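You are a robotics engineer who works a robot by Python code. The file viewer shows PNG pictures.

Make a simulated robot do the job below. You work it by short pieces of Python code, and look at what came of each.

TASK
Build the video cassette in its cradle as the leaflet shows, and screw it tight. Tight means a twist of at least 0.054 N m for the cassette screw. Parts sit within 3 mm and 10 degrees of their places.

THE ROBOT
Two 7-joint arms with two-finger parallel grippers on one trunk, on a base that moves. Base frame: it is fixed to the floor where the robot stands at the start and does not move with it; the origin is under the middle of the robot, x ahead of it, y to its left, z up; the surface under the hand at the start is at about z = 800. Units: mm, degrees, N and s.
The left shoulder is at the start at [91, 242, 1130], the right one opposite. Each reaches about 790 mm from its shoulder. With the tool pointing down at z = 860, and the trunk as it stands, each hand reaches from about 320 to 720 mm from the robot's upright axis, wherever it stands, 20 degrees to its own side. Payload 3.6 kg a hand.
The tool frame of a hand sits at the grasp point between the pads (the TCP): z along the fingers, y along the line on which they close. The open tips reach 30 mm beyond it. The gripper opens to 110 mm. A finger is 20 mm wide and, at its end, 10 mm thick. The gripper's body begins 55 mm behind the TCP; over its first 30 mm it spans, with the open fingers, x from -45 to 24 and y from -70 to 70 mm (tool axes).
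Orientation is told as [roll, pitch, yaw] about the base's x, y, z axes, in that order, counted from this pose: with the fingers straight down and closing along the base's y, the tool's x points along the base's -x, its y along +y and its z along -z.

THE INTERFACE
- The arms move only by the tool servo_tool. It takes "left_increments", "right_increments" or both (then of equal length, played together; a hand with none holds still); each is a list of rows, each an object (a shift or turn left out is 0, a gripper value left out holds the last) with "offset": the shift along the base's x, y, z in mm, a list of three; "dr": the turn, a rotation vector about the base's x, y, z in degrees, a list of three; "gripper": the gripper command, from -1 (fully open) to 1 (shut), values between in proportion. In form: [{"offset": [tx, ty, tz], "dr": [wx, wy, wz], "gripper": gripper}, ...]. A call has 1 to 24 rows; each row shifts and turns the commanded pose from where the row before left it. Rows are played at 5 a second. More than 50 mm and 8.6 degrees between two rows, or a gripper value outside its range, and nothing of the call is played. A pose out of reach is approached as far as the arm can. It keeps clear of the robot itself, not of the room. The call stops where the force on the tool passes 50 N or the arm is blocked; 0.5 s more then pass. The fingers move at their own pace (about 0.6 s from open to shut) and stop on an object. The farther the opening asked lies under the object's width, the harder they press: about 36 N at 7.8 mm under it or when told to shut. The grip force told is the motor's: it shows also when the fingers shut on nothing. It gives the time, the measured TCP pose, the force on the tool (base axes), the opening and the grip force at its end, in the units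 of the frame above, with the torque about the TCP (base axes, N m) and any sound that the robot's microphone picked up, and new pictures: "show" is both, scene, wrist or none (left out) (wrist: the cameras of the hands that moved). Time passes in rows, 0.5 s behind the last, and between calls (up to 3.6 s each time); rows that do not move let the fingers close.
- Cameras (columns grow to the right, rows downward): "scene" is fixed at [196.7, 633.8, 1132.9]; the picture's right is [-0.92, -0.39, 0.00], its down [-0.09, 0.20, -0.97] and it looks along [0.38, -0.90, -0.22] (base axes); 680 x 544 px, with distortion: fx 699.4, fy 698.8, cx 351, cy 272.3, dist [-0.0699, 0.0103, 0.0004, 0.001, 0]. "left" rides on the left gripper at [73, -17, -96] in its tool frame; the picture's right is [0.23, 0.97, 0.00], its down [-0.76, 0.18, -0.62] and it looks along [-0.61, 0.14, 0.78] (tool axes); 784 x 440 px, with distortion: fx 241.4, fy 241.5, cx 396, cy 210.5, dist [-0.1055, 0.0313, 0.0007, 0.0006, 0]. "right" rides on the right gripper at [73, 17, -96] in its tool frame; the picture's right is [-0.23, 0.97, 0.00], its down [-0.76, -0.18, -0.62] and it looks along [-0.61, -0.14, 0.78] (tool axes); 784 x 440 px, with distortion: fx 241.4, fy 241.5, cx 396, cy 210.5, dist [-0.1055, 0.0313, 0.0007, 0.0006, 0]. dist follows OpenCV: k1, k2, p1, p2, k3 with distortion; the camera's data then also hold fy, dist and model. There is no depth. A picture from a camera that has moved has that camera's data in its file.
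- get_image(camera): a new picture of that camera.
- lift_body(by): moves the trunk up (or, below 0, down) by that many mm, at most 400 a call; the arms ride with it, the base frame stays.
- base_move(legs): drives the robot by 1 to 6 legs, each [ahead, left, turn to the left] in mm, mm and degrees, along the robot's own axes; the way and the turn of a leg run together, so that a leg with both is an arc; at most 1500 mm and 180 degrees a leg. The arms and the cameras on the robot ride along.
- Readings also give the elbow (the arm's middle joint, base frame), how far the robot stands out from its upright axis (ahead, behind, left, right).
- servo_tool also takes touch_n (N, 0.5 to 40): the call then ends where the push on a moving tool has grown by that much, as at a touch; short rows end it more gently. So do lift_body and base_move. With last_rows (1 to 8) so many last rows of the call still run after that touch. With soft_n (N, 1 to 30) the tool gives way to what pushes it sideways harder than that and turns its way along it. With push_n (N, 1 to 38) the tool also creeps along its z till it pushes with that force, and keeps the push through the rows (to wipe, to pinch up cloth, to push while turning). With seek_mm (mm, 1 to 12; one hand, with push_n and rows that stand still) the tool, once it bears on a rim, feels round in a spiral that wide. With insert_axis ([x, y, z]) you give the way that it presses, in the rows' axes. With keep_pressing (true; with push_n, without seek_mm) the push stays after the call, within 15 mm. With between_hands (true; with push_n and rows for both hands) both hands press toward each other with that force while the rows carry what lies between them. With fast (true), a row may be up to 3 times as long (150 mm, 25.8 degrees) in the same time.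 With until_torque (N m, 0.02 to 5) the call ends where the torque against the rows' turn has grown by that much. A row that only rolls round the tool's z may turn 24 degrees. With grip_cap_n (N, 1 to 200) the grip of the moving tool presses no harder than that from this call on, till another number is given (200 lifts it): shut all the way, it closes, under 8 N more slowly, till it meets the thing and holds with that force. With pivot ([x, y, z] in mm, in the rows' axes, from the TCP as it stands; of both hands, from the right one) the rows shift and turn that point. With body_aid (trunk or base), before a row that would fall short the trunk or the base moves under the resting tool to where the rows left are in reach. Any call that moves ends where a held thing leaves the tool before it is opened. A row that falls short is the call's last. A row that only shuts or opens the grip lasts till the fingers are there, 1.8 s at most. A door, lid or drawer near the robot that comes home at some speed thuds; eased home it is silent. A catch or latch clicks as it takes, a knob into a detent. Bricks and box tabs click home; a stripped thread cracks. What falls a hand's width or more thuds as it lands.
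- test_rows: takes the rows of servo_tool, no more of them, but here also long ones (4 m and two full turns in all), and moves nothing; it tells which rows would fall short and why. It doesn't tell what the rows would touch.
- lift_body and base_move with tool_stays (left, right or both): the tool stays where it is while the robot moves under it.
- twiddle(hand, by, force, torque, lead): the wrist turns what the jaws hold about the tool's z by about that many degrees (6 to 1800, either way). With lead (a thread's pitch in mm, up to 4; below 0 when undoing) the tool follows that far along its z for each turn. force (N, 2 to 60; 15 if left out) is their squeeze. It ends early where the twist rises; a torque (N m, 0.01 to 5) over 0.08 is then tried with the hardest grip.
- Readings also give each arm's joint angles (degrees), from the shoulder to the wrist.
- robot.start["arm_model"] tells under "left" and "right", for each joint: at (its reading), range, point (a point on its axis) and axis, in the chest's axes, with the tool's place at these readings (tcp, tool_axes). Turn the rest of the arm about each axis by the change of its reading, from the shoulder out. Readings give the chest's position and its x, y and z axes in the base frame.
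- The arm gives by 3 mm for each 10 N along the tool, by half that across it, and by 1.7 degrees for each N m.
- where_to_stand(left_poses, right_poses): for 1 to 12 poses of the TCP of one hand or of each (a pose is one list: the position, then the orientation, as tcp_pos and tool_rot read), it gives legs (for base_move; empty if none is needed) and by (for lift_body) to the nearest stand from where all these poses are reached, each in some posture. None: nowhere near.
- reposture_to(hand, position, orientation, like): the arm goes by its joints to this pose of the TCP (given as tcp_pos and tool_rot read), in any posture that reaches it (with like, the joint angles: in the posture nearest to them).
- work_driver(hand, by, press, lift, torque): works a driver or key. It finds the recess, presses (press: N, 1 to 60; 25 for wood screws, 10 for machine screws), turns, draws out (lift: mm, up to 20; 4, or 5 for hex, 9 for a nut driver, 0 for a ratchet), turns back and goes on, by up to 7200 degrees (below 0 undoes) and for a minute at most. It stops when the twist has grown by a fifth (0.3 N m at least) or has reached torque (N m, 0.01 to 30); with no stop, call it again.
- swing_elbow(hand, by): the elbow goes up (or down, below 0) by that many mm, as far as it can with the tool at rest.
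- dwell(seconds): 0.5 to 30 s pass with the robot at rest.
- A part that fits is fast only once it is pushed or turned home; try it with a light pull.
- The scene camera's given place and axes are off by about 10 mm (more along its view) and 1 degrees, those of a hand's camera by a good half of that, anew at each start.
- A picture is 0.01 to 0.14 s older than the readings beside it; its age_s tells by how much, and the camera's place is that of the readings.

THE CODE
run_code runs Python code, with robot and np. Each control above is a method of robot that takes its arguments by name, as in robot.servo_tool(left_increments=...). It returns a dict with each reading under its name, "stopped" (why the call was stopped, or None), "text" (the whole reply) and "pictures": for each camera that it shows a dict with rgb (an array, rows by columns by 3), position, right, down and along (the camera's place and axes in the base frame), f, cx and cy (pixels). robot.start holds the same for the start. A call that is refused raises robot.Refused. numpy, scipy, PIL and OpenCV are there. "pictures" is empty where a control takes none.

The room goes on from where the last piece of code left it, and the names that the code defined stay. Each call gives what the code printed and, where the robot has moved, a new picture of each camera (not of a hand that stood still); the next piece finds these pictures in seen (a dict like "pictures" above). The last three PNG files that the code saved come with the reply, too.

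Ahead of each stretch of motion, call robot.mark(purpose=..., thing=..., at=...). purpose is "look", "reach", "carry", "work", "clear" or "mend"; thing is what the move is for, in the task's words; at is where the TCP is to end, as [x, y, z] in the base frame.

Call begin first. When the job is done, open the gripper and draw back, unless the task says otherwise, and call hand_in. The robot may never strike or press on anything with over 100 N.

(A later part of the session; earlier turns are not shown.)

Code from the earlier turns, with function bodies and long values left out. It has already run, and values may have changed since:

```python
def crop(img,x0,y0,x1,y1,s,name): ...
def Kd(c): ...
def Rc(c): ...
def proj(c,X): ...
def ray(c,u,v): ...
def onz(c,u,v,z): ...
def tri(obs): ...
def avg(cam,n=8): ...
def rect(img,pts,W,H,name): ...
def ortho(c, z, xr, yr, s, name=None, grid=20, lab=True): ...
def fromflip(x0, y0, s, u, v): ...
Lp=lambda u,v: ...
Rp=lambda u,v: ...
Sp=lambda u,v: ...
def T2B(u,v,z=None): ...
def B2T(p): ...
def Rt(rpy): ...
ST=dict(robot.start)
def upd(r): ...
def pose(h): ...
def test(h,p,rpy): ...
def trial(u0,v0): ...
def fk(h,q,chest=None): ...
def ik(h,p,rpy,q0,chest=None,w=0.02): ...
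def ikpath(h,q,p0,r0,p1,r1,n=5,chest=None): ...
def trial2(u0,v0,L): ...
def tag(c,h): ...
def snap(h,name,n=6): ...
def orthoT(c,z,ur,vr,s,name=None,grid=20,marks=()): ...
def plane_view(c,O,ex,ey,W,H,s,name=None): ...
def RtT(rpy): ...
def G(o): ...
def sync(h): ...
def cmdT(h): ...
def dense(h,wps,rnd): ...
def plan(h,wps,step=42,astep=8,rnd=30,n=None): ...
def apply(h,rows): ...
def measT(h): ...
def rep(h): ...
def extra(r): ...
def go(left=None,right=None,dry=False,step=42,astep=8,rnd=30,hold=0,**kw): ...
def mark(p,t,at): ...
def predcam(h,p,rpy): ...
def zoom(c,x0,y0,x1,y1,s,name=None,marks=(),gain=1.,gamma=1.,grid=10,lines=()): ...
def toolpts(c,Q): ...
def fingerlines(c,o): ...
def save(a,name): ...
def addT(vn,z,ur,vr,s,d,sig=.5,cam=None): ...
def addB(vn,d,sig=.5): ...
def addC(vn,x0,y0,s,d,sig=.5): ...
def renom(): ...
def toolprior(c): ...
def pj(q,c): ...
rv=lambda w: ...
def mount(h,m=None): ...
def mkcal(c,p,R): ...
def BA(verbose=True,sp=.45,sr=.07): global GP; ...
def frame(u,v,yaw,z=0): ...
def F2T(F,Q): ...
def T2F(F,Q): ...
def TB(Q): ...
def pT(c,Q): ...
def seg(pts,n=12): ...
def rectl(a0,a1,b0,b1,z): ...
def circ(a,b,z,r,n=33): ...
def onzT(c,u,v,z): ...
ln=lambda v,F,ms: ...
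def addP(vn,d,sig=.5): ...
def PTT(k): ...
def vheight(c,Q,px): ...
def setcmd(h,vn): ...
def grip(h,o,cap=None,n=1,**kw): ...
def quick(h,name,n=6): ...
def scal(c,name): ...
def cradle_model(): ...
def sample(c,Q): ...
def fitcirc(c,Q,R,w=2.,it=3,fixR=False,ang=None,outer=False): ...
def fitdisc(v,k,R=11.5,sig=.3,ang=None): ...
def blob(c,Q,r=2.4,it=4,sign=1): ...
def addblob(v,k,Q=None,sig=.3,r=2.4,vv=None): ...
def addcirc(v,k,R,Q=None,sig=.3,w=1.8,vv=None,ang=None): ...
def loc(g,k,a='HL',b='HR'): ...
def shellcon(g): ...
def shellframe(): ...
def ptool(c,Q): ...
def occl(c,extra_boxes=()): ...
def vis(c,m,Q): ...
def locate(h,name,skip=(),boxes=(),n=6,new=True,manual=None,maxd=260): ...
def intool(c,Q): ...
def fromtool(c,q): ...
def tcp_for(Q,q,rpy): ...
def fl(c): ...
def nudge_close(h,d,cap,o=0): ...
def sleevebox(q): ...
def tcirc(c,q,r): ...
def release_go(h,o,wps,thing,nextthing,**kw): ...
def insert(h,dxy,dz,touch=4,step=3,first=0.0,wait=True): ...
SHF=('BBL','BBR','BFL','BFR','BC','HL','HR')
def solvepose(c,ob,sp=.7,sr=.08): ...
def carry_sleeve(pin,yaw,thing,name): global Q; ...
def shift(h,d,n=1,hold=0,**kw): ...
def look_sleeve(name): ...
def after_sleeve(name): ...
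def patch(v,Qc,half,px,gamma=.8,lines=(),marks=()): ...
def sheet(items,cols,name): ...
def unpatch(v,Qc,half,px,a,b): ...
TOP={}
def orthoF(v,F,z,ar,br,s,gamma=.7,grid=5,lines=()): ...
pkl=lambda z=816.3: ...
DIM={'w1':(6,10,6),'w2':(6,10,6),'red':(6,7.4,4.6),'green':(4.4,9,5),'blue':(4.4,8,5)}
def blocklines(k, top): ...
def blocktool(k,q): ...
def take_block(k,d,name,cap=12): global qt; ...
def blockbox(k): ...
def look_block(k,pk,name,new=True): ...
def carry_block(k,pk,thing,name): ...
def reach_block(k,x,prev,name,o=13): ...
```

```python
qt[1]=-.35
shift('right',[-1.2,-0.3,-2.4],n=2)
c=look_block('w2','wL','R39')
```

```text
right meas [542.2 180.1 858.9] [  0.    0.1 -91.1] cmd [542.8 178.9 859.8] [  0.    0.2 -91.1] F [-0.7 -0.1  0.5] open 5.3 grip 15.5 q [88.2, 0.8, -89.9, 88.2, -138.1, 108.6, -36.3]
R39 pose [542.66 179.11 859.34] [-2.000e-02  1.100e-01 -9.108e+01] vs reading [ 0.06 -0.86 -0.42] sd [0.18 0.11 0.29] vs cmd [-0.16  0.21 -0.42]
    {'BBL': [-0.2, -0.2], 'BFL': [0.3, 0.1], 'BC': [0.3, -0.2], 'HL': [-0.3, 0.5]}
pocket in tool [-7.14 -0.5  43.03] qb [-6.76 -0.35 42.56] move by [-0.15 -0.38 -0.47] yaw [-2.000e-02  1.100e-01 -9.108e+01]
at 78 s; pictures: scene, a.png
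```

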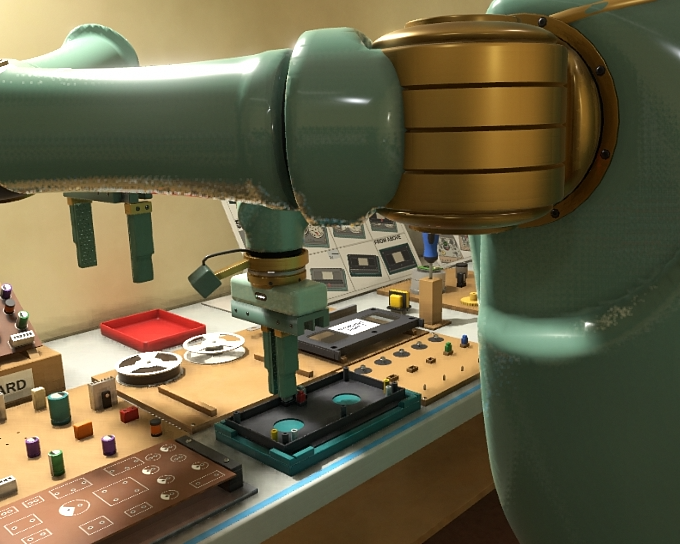

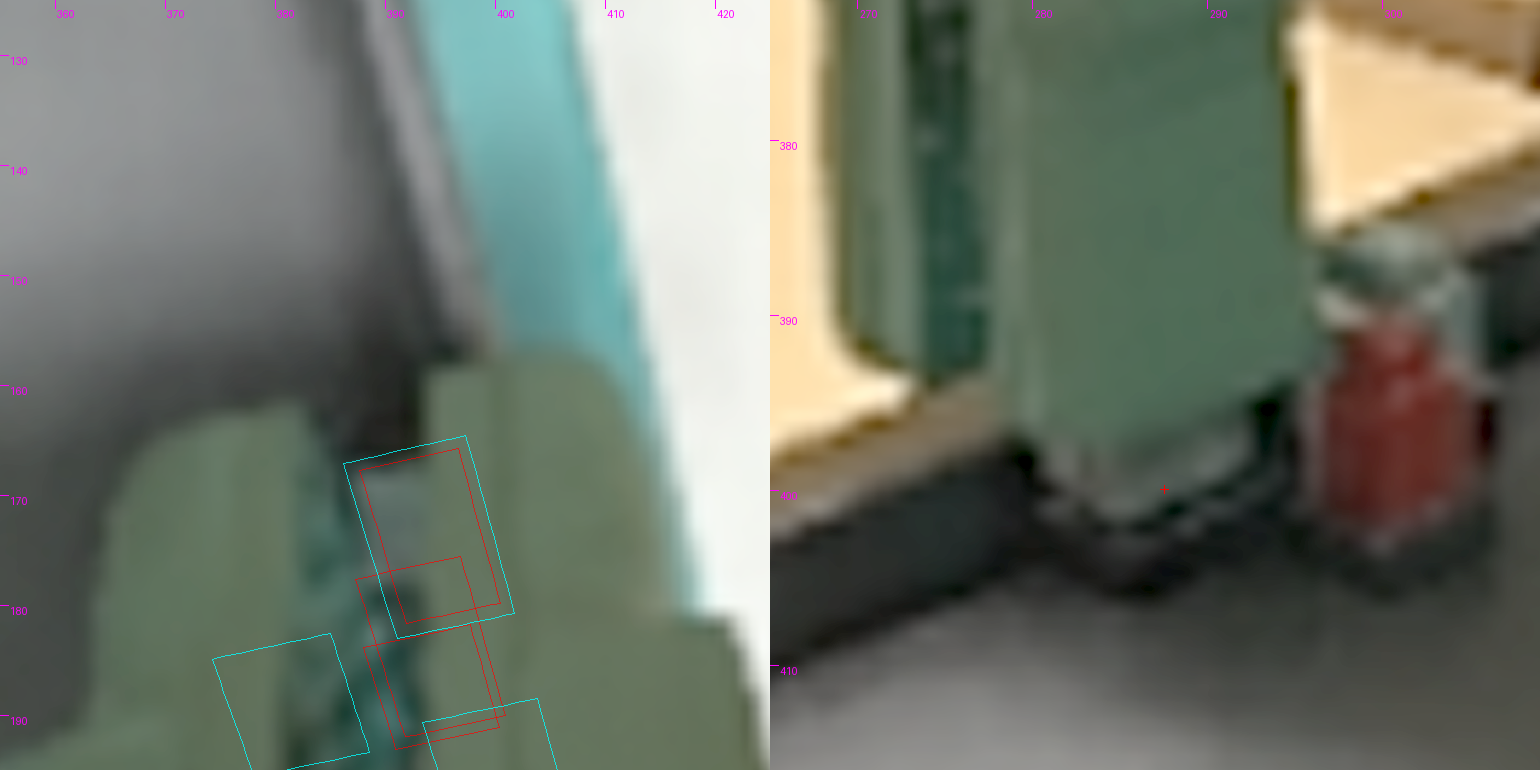

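```python
insert('right',(0,-0.1),5.0,touch=5,first=1.0,step=1.5)
c=look_block('w2','wL','R40')
```

```text
>> right joints allow a turn about the tool's z of: [220.0, -150.0]
right meas [541.9 179.5 855.6] [ -0.1   0.1 -91.1] cmd [542.7 179.  854.3] [ -0.    0.1 -91.1] F [ 0.4 -0.5  0.4] open 5.3 grip 15.5 q [87.8, 0.8, -90.1, 87.9, -138.2, 108.2, -36.3]
R40 pose [542.45 178.62 855.17] [-6.000e-02  1.000e-01 -9.107e+01] vs reading [-0.08  0.07 -0.  ] sd [0.17 0.1  0.27] vs cmd [-0.2  -0.39  0.82]
    {'BBL': [-0.0, -0.2], 'BFL': [0.2, -0.1], 'BC': [0.1, -0.0], 'HL': [-0.5, 0.6]}
pocket in tool [-6.64 -0.28 38.85] qb [-6.76 -0.35 42.56] move by [0.08 0.12 3.71] yaw [-6.000e-02  1.000e-01 -9.107e+01]
at 79 s; pictures: scene, right, a.png
```

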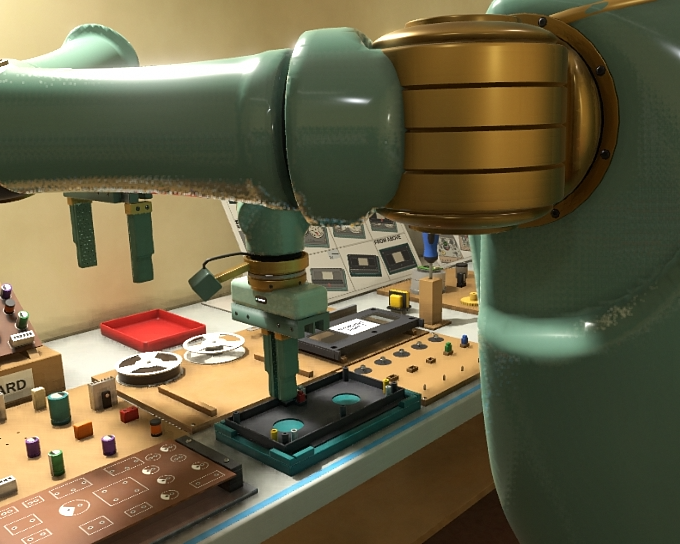

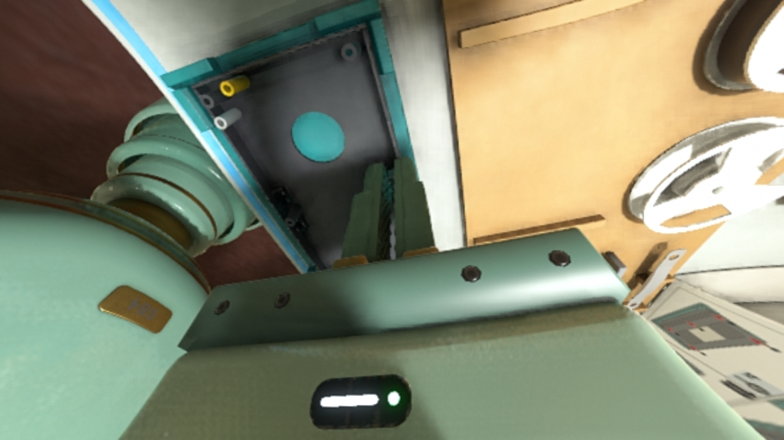

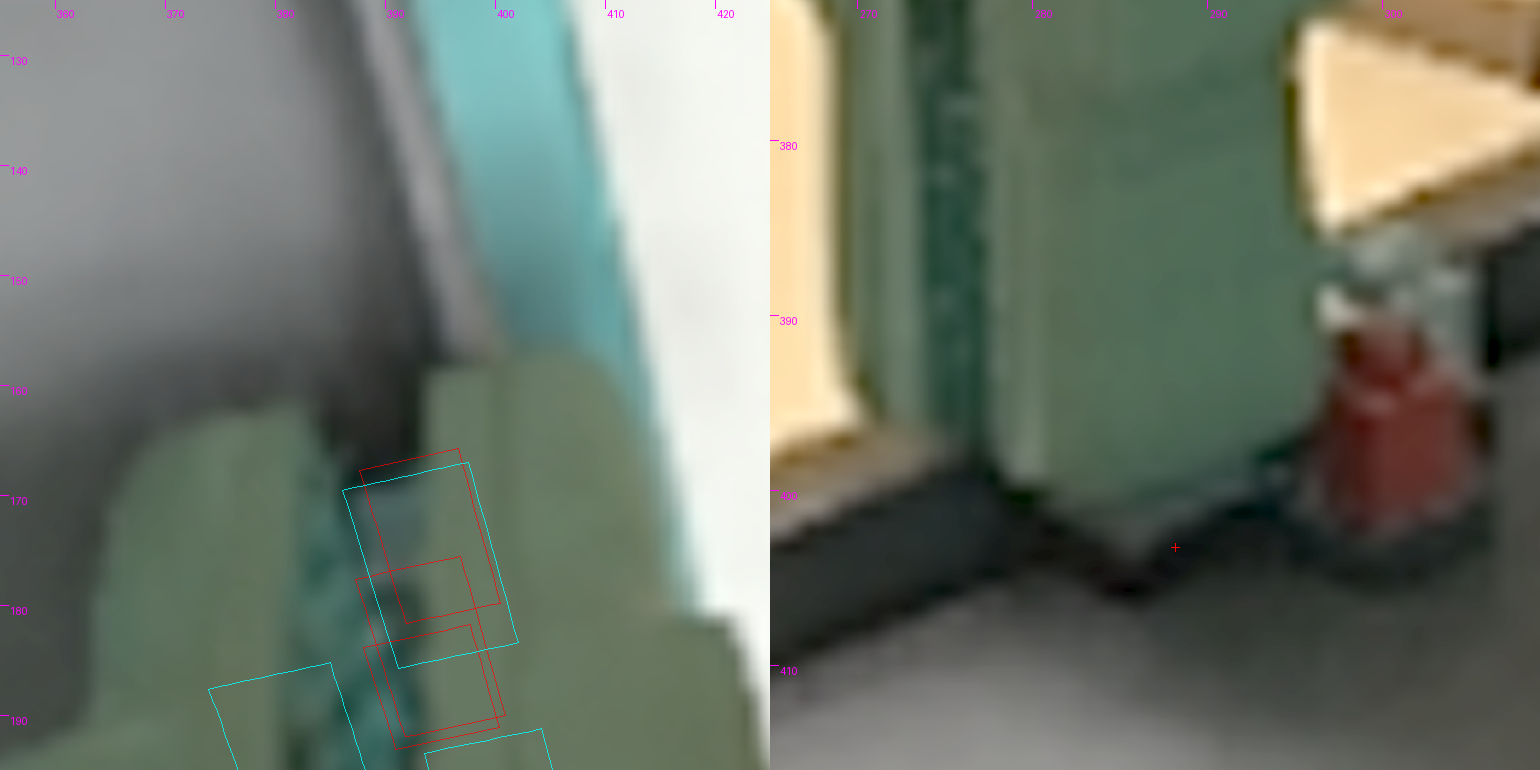

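```python
for vs in ([('S0',(430.6,278.6)),('R1',None)],):
    pass
Q0=np.array([607,-205,930.])
sheet([patch(v,Q0,110,500,.8,marks=[Q0,Q0+[0,0,70],Q0-[0,0,50]]) for v in('S0','R0','R1','L0','L1','R3')],3,'a.png')
```

```text
at 79 s; pictures: a.png
```

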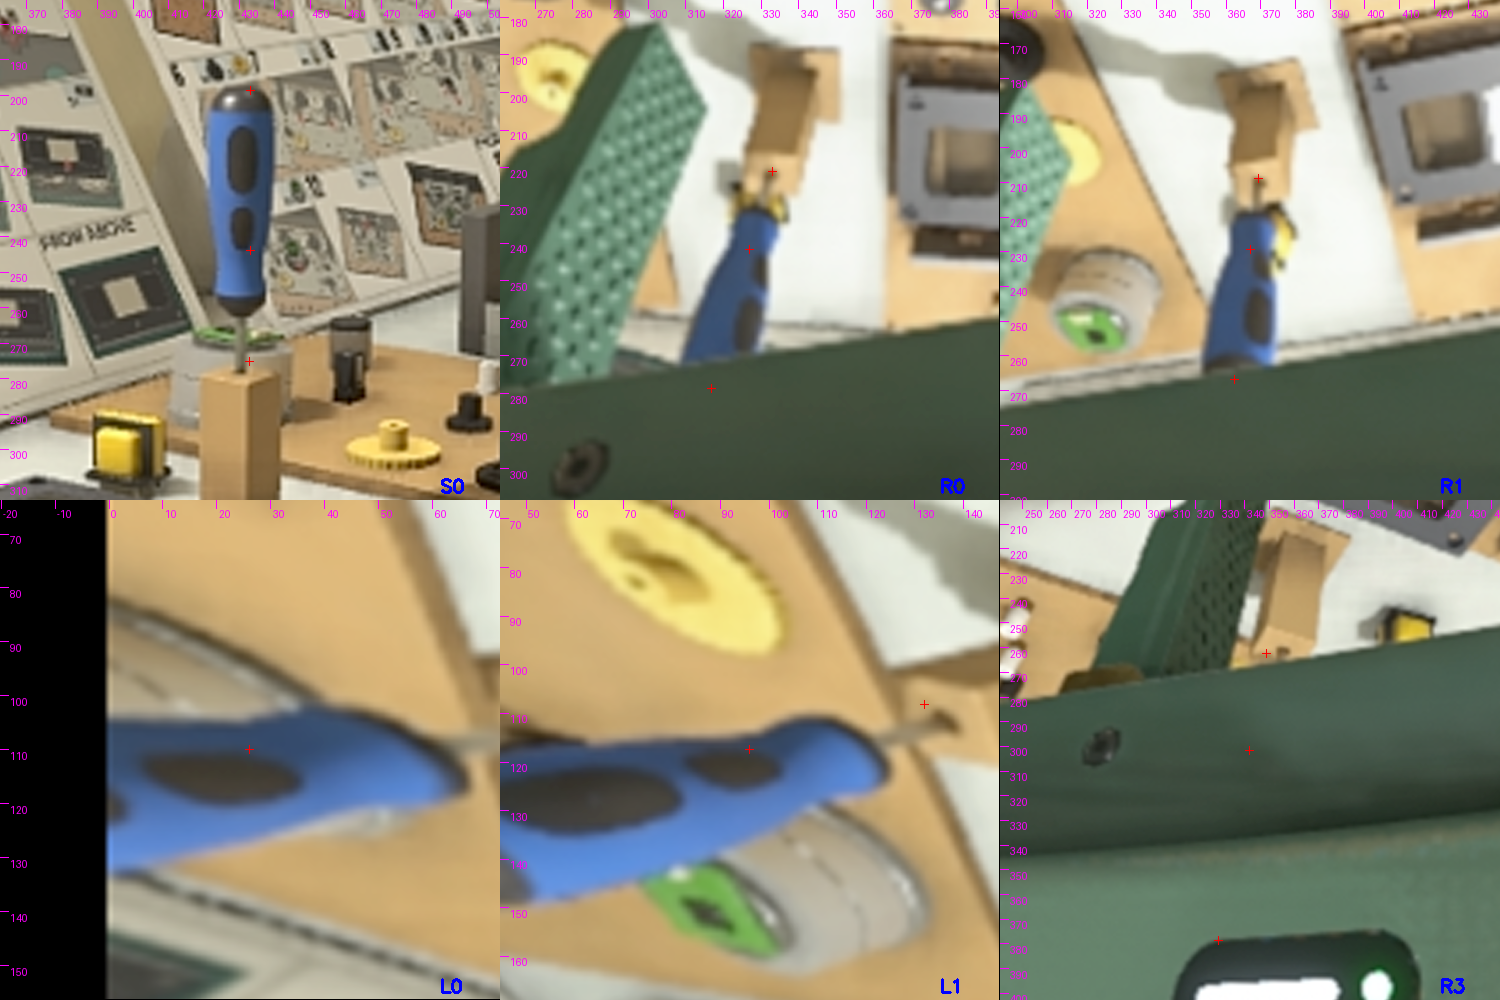

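```python
c=reach_block('blue',5,'white lock','R41')
```

```text
>> right joints allow a turn about the tool's z of: [220.0, -150.0]
  >> right joints allow a turn about the tool's z of: [250.0, -130.0]
right meas [ 501.2 -137.1  846.7] [  0.2  -0.2 -91.2] cmd [ 501.4 -136.4  847.9] [  0.   0. -91.] F [-0.5  0.2  0.8] open 14.4 grip 0.1 q [84.7, 60.9, -90.7, 127.7, -136.8, 99.8, -51.7]
R41 pose [ 500.11 -137.21  846.63] [  0.2   -0.13 -91.11] vs reading [-0.86  0.13 -0.16] sd [0.14 0.21 0.42] vs cmd [-1.29 -0.83 -1.27]
    {'d4': [-0.2, 0.0], 'd5': [0.1, -0.1]}
blue in tool [ 5.91  1.18 24.42]
at 82 s; pictures: scene, right, a.png
```

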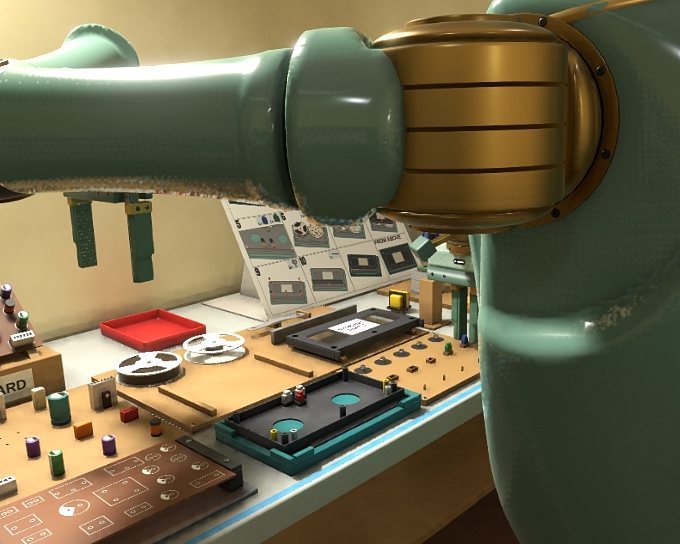

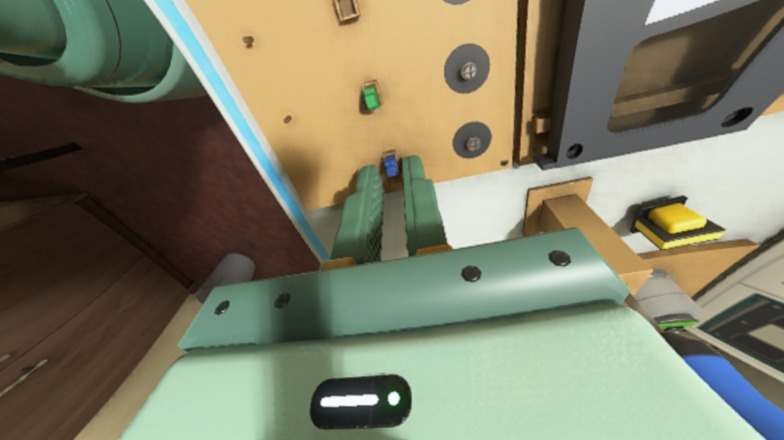

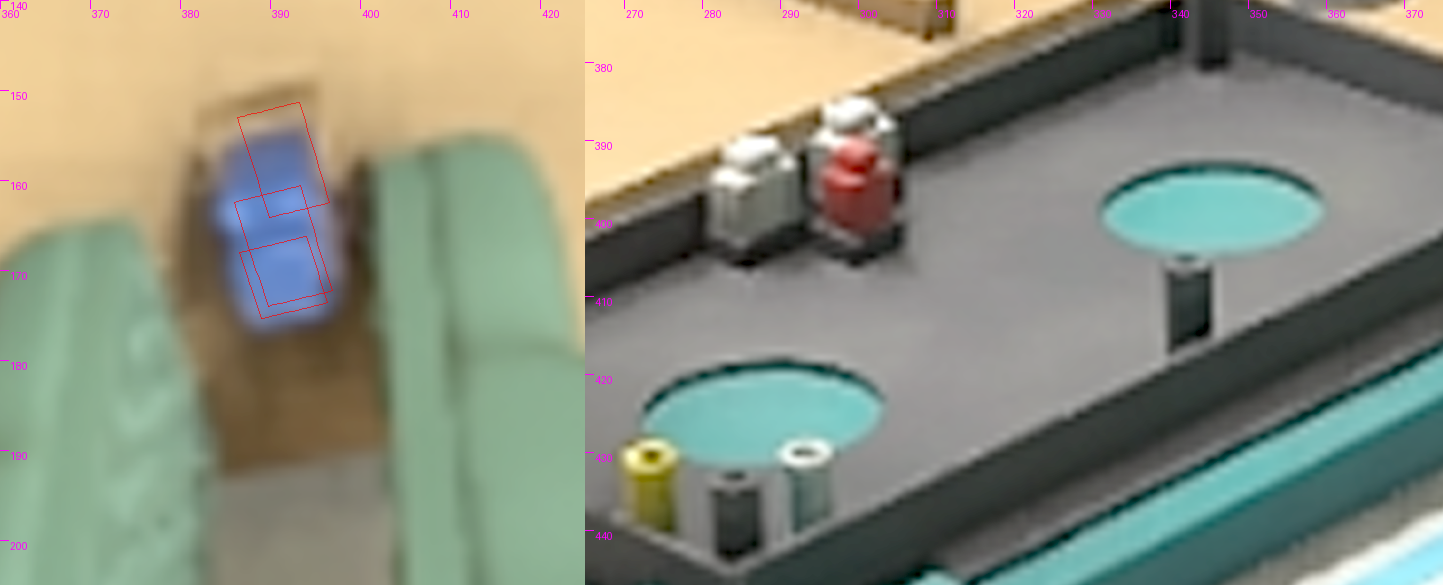

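```python
TOP['blue']=TOP['blue']+[-.35,-.2,0]; DIM['blue']=(5.2,9,6); DIM['green']=(5.2,10,6.4)
c=take_block('blue',[0.7,0.4,0.5],'R42',cap=15)
if 3<ST['right_opening']<7.5: c=carry_block('blue','blue','blue block','R43')
```

```text
>> right joints allow a turn about the tool's z of: [250.0, -130.0]
right meas [ 502.1 -136.7  847.1] [  0.    0.  -90.9] cmd [ 500.8 -136.8  847.1] [  0.2  -0.1 -91.1] F [-0.7  0.5  1.6] open 5.0 grip 16.0 q [85.0, 60.7, -90.5, 127.4, -136.4, 100.0, -52.1]
R42 pose [ 501.53 -136.87  847.95] [ 5.000e-02  6.000e-02 -9.098e+01] vs reading [0.01 0.21 0.04] sd [0.14 0.21 0.42] vs cmd [ 0.72 -0.06  0.82]
    {'d4': [0.0, -0.1], 'd5': [-0.0, 0.1]}
blue in tool [ 5.26 -0.51 25.75]
[460.71773188 145.63201869 861.85368967]
  >> right joints allow a turn about the tool's z of: [210.0, -170.0]
right meas [459.1 145.1 863.2] [  0.    0.  -90.9] cmd [460.7 145.6 861.9] [  0.   0. -91.] F [-0.5  1.  -0.1] open 5.1 grip 15.5 q [86.2, 7.1, -91.0, 110.9, -142.6, 113.4, -22.6]
R43 pose [459.07 144.35 863.17] [ 8.000e-02 -1.000e-02 -9.097e+01] vs reading [-0.69 -0.86  0.05] sd [0.14 0.19 0.31] vs cmd [-1.65 -1.28  1.31]
    {'BBR': [-0.0, -0.3], 'BC': [-0.2, -0.1], 'HL': [0.2, 0.2], 'HR': [0.1, 0.8]}
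pocket in tool [ 5.88  1.18 46.87] qb [ 5.26 -0.2  42.05] move by [ 1.4   0.59 -4.81] yaw [ 8.000e-02 -1.000e-02 -9.097e+01]
at 87 s; pictures: scene, right, a.png
```

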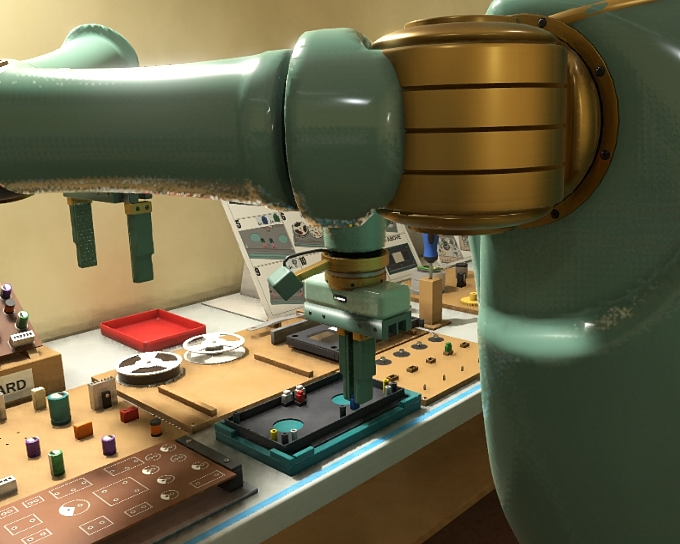

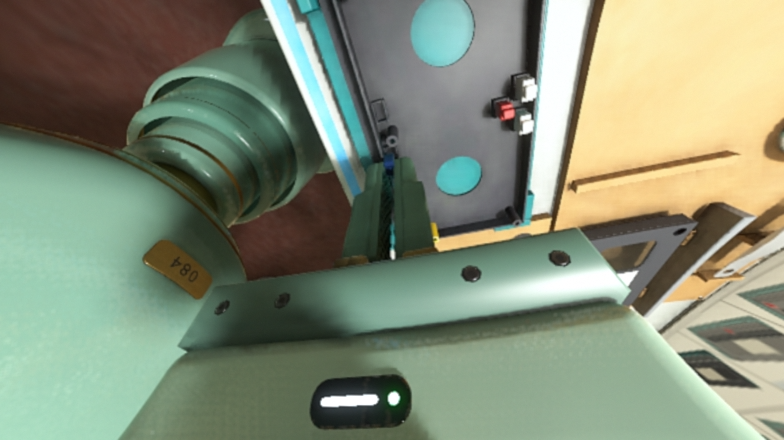

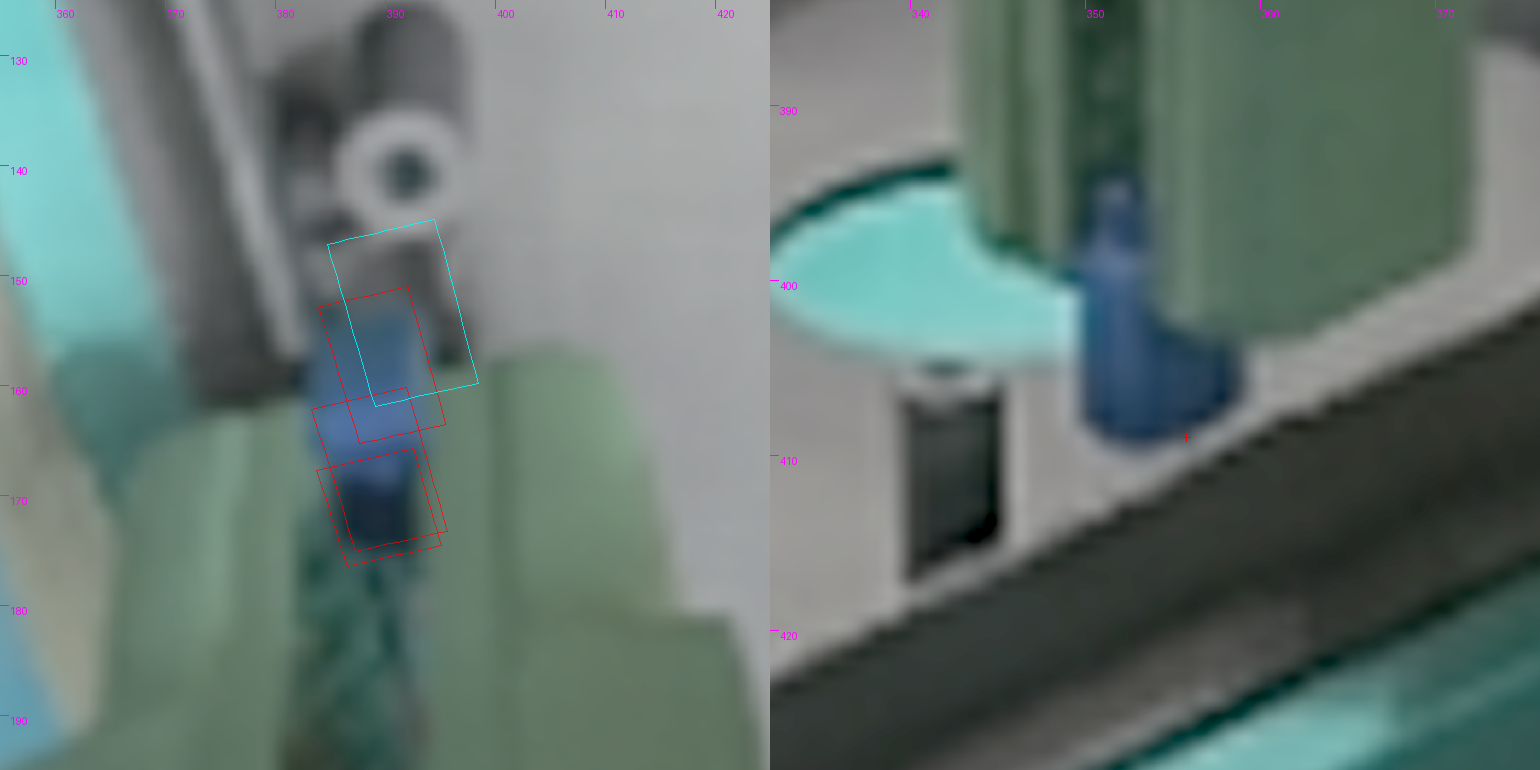

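```python
rows=[{'offset':[float(x) for x in TB([1.2,0.6,-0.5])]},{'offset':[0,0,-1.7]},{'offset':[0,0,-1.7]}]
r=upd(robot.servo_tool(right_increments=rows,touch_n=5)); apply('right',rows); print(r['stopped']); rep('right')
c=look_block('blue','blue','R44')
```

```text
None
right meas [461.4 146.9 858.1] [  0.    0.  -90.9] cmd [460.3 144.9 859.3] [  0.1  -0.  -91. ] F [-0.5 -0.1 -0.4] open 5.1 grip 15.5 q [85.8, 6.9, -91.4, 110.1, -142.8, 112.8, -22.9]
R44 pose [461.12 145.42 858.52] [ 3.000e-02  1.000e-02 -9.094e+01] vs reading [-0.25 -0.9  -0.05] sd [0.16 0.23 0.35] vs cmd [ 0.85  0.47 -0.75]
    {'BBR': [-0.4, -0.5], 'HL': [0.2, -0.0], 'HR': [0.1, 0.5]}
pocket in tool [ 4.75 -0.8  42.22] qb [ 5.26 -0.2  42.05] move by [-0.61 -0.5  -0.17] yaw [ 3.000e-02  1.000e-02 -9.094e+01]
at 88 s; pictures: scene, right, a.png
```

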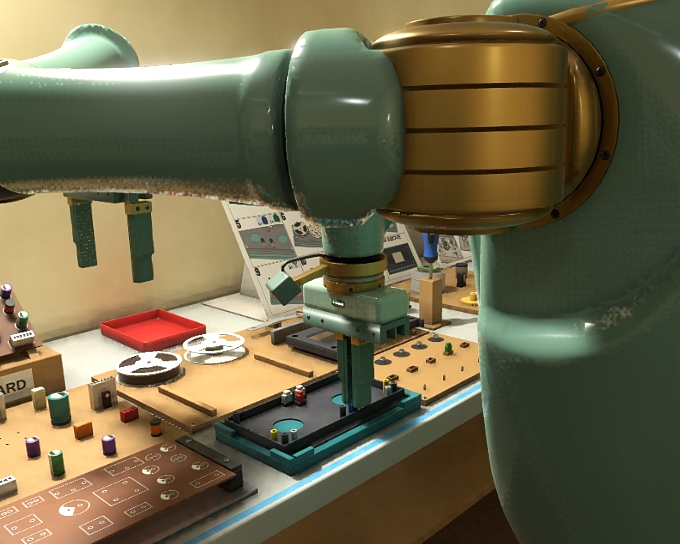

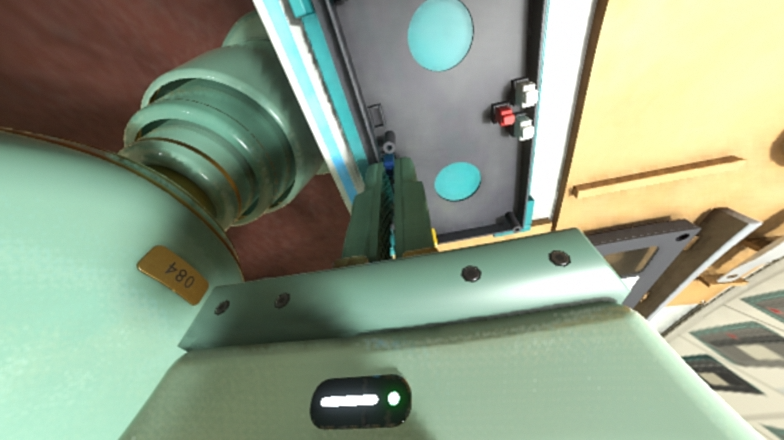

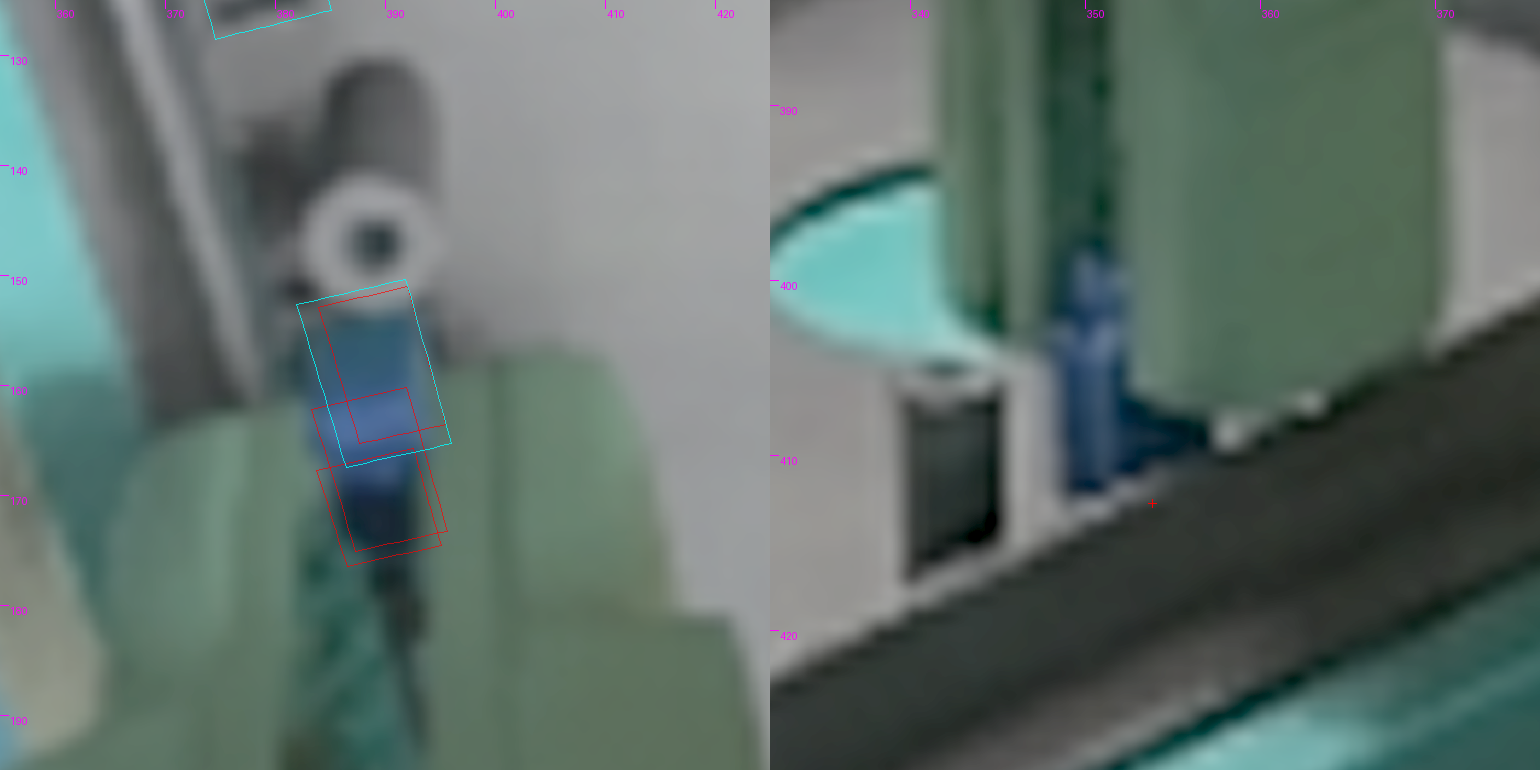

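```python
insert('right',(-0.4,-0.3),4.7,touch=5,first=.4,step=1.5)
c=look_block('blue','blue','R45')
```

```text
>> right joints allow a turn about the tool's z of: [210.0, -170.0]
right meas [460.2 145.7 854. ] [ -0.1   0.  -90.9] cmd [460.7 145.1 853.8] [  0.    0.  -90.9] F [-1.3  0.3 -0.4] open 5.1 grip 15.7 q [85.4, 7.1, -91.7, 110.1, -143.0, 112.4, -22.8]
R45 pose [460.28 144.62 855.07] [ 1.000e-02  2.000e-02 -9.095e+01] vs reading [ 0.26 -1.21  0.53] sd [0.17 0.22 0.37] vs cmd [-0.43 -0.51  1.25]
    {'HL': [0.1, -0.1], 'HR': [0.0, 0.3]}
pocket in tool [5.570e+00 2.000e-02 3.877e+01] qb [ 5.26 -0.2  42.05] move by [0.23 0.3  3.29] yaw [ 1.000e-02  2.000e-02 -9.095e+01]
at 89 s; pictures: scene, right, a.png
```

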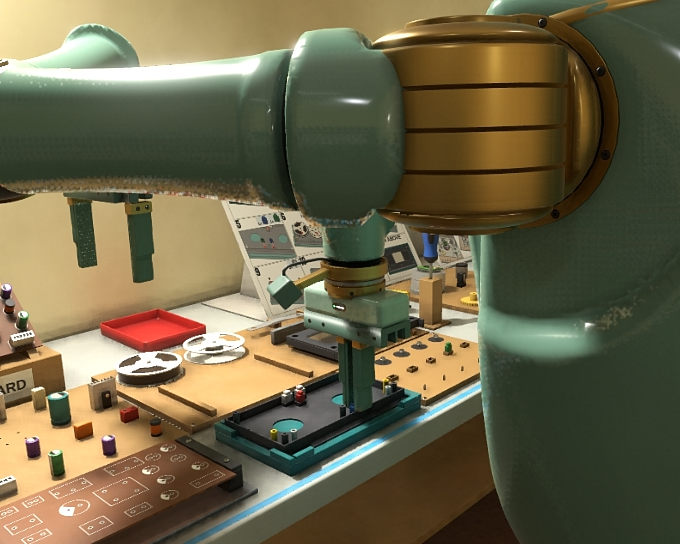

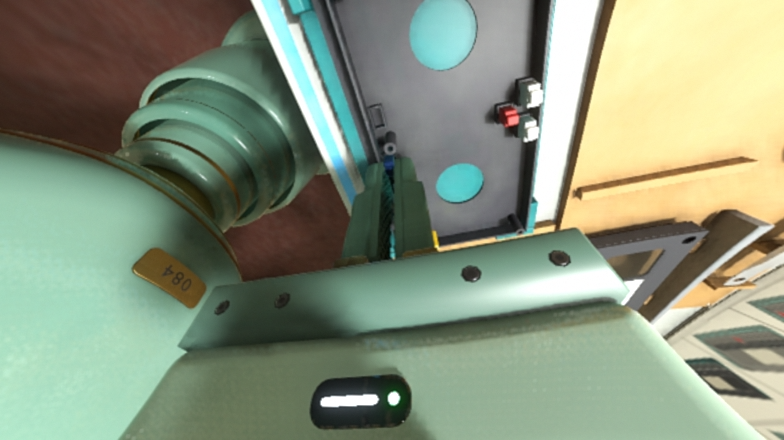

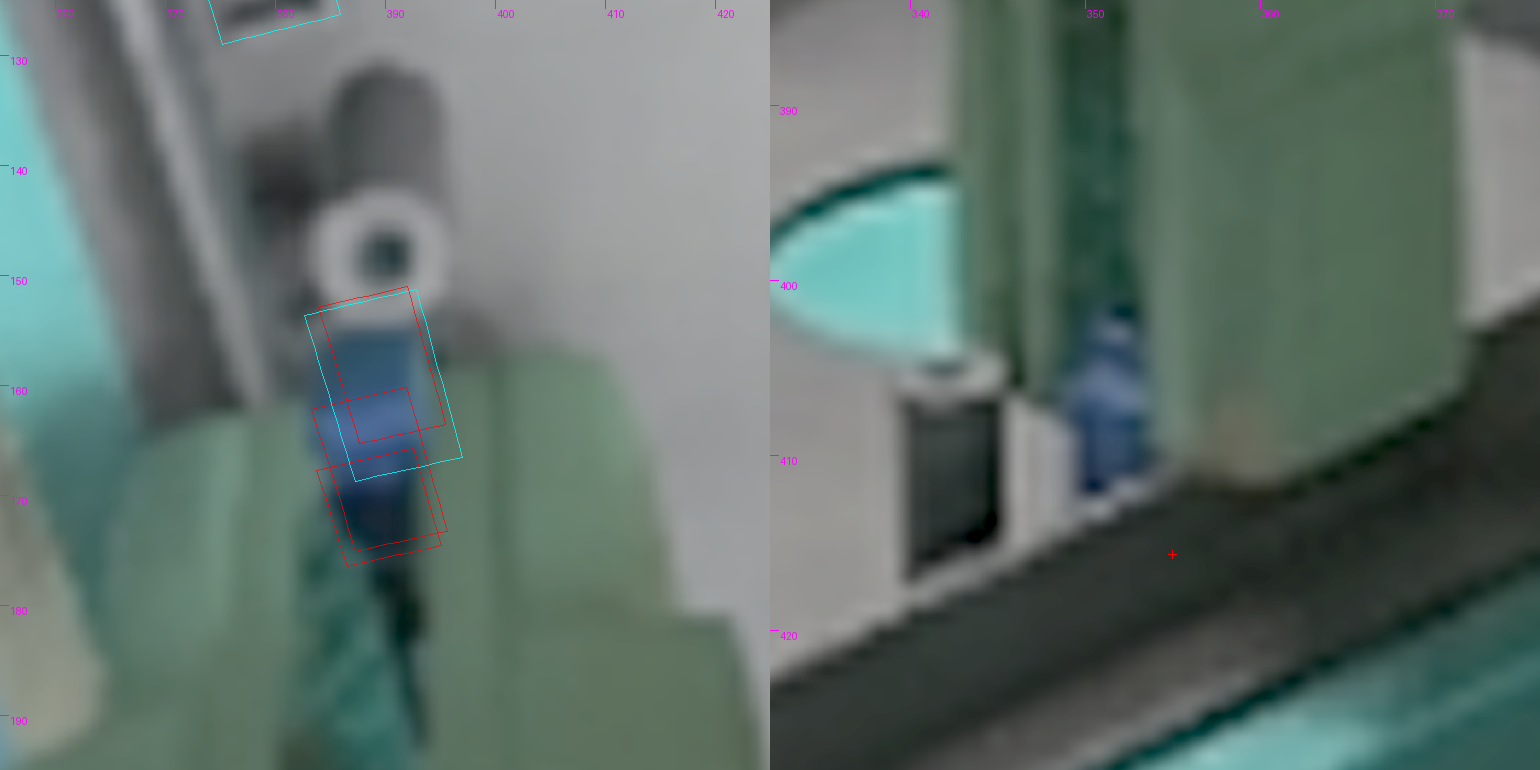

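```python
TOP['green']=TOP['green']+[-.3,0,0]
c=reach_block('green',-4.5,'blue block','R46')
```

```text
>> right joints allow a turn about the tool's z of: [210.0, -170.0]
  >> right joints allow a turn about the tool's z of: [240.0, -150.0]
right meas [501.4 -85.3 844.4] [  0.3  -0.2 -91.2] cmd [502.3 -87.3 847.9] [  0.   0. -91.] F [-0.  -0.2  0.1] open 15.3 grip 0.0 q [85.1, 51.2, -91.0, 126.6, -138.8, 102.7, -44.8]
R46 pose [502.43 -85.68 845.33] [  0.35  -0.12 -91.07] vs reading [ 0.54 -0.12  0.46] sd [0.12 0.2  0.32] vs cmd [ 0.12  1.64 -2.57]
    {'d2': [-0.1, -0.9], 'd3': [0.0, 0.4], 'd4': [0.1, -0.0], 'd5': [0.0, -0.0]}
green in tool [-6.1  -0.22 23.15]
at 92 s; pictures: scene, right, a.png
```

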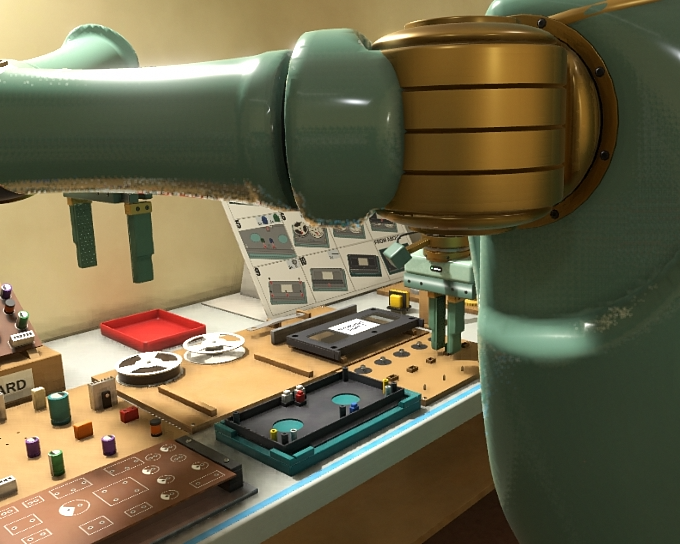

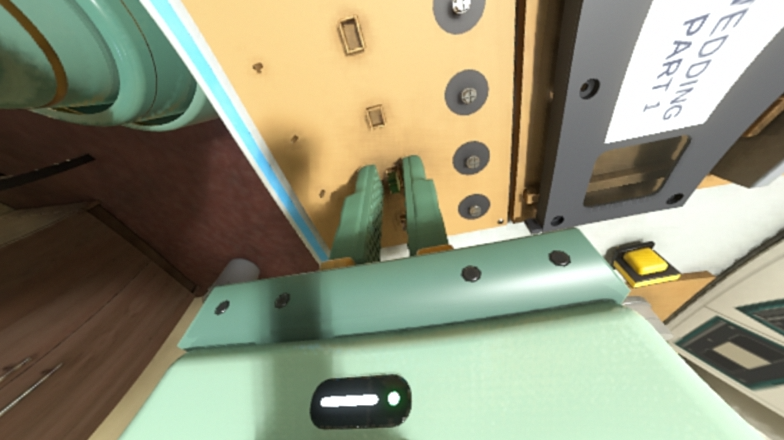

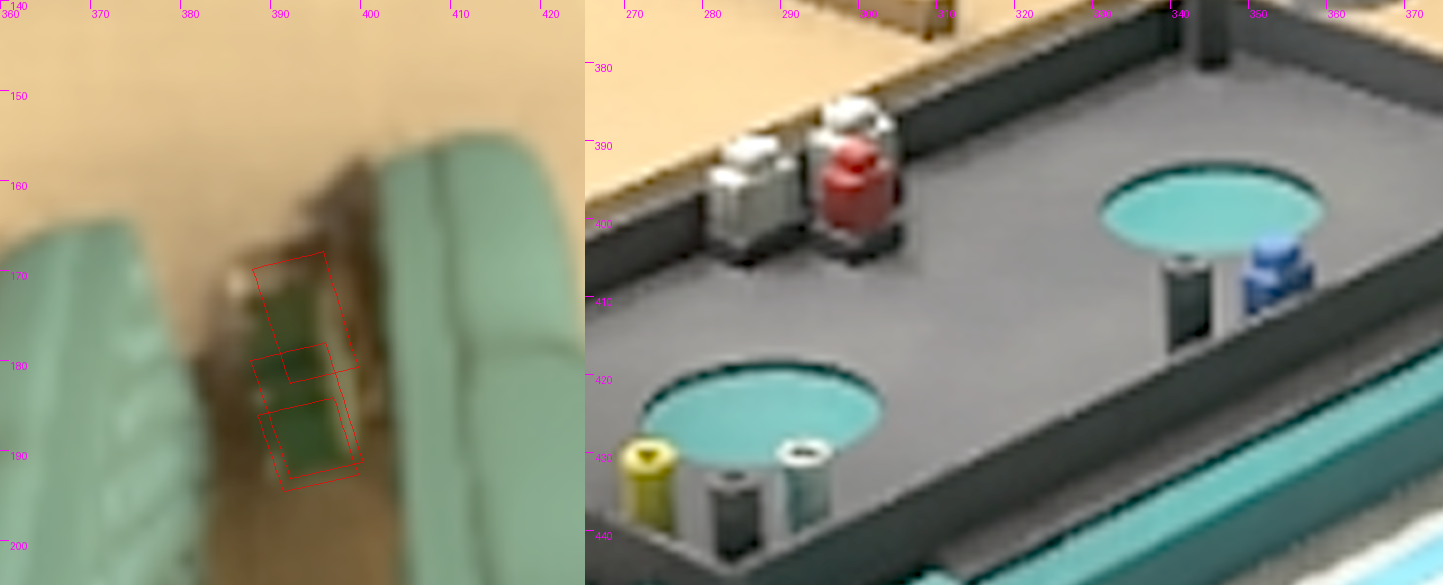

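```python
TOP['green']=TOP['green']+[0,.2,0]
c=take_block('green',[0,-1.0,1.9],'R47',cap=15)
if 3<ST['right_opening']<7.5: c=carry_block('green','green','green block','R48')
```

```text
>> right joints allow a turn about the tool's z of: [240.0, -150.0]
right meas [503.4 -86.  847. ] [  0.2  -0.3 -91.2] cmd [502.4 -86.7 847.2] [  0.3  -0.1 -91.1] F [-0.5 -0.1  1.4] open 4.4 grip 18.6 q [85.5, 51.2, -90.9, 126.6, -138.5, 103.2, -45.0]
R47 pose [502.44 -86.31 848.11] [  0.22  -0.22 -91.07] vs reading [-0.87 -0.19  0.47] sd [0.12 0.21 0.34] vs cmd [0.01 0.36 0.88]
    {'d2': [-0.4, -1.2], 'd3': [0.0, 0.2], 'd4': [-0.0, -0.0], 'd5': [0.0, 0.1]}
green in tool [-5.21 -0.21 25.93]
[461.38173943 183.3961654  862.03052877]
  >> right joints allow a turn about the tool's z of: [210.0, -170.0]
right meas [463.4 181.5 860.6] [ -0.2   0.3 -91. ] cmd [461.4 183.4 862. ] [  0.   0. -91.] F [-0.2  1.1 -0.5] open 4.5 grip 15.1 q [85.5, 0.6, -90.7, 103.1, -142.7, 112.9, -23.8]
R48 pose [463.49 181.04 860.91] [ -0.14   0.34 -90.95] vs reading [0.07 0.05 0.01] sd [0.12 0.13 0.3 ] vs cmd [ 2.11 -2.36 -1.12]
    {'BFL': [0.1, -0.1], 'HL': [-0.0, -0.0], 'HR': [-0.1, 0.1]}
pocket in tool [-3.86 -2.44 44.6 ] qb [-5.21 -0.2  42.23] move by [-2.22  1.4  -2.35] yaw [ -0.14   0.34 -90.95]
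at 96 s; pictures: scene, right, a.png
```

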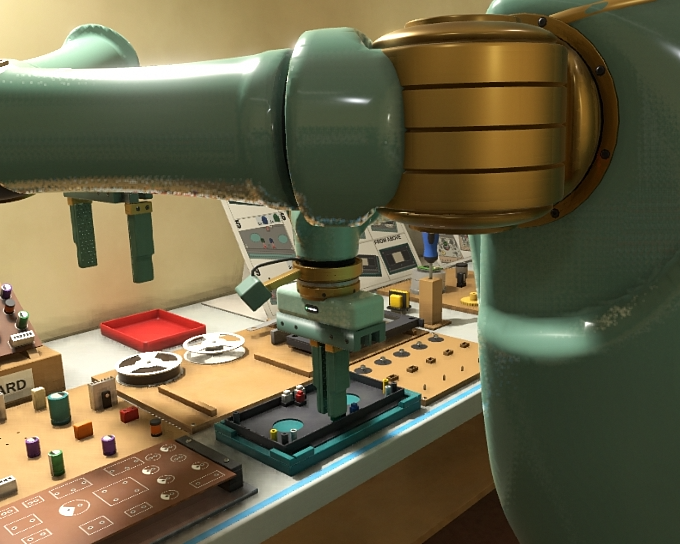

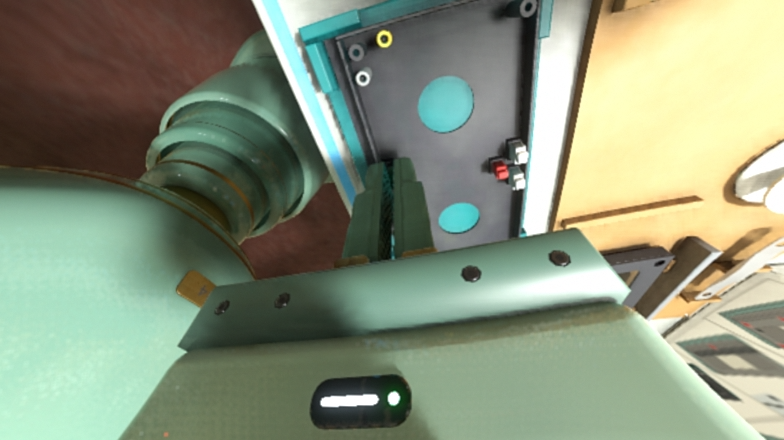

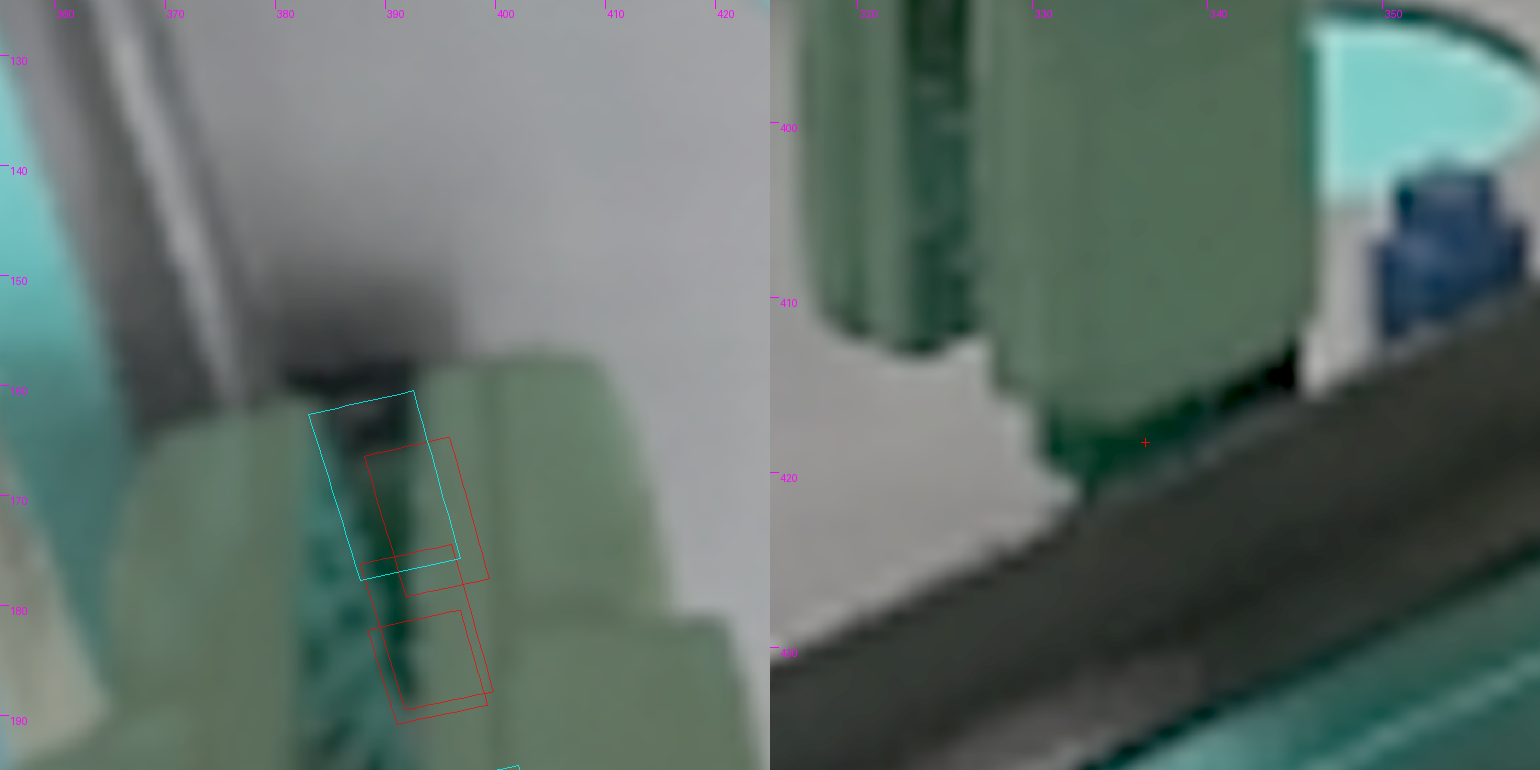

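```python
qt[1]=-.35
shift('right',[-1.6,1.1,-1.3],n=2)
c=look_block('green','green','R49')
```

```text
right meas [459.8 181.9 859.6] [ -0.1   0.3 -91. ] cmd [461.9 182.1 859.6] [ -0.1   0.3 -90.9] F [ 0.1  0.3 -0.5] open 4.5 grip 15.1 q [85.5, 0.5, -90.8, 103.4, -142.8, 113.0, -23.5]
R49 pose [461.41 181.62 860.63] [-6.000e-02  3.100e-01 -9.095e+01] vs reading [ 1.17 -0.79  0.52] sd [0.12 0.14 0.32] vs cmd [-0.49 -0.52  1.02]
    {'BFL': [0.0, -0.0], 'HL': [-0.0, -0.0], 'HR': [0.2, 0.3]}
pocket in tool [-4.38 -0.4  44.31] qb [-5.21 -0.35 42.23] move by [-0.04  0.84 -2.07] yaw [-6.000e-02  3.100e-01 -9.095e+01]
at 97 s; pictures: scene, a.png
```

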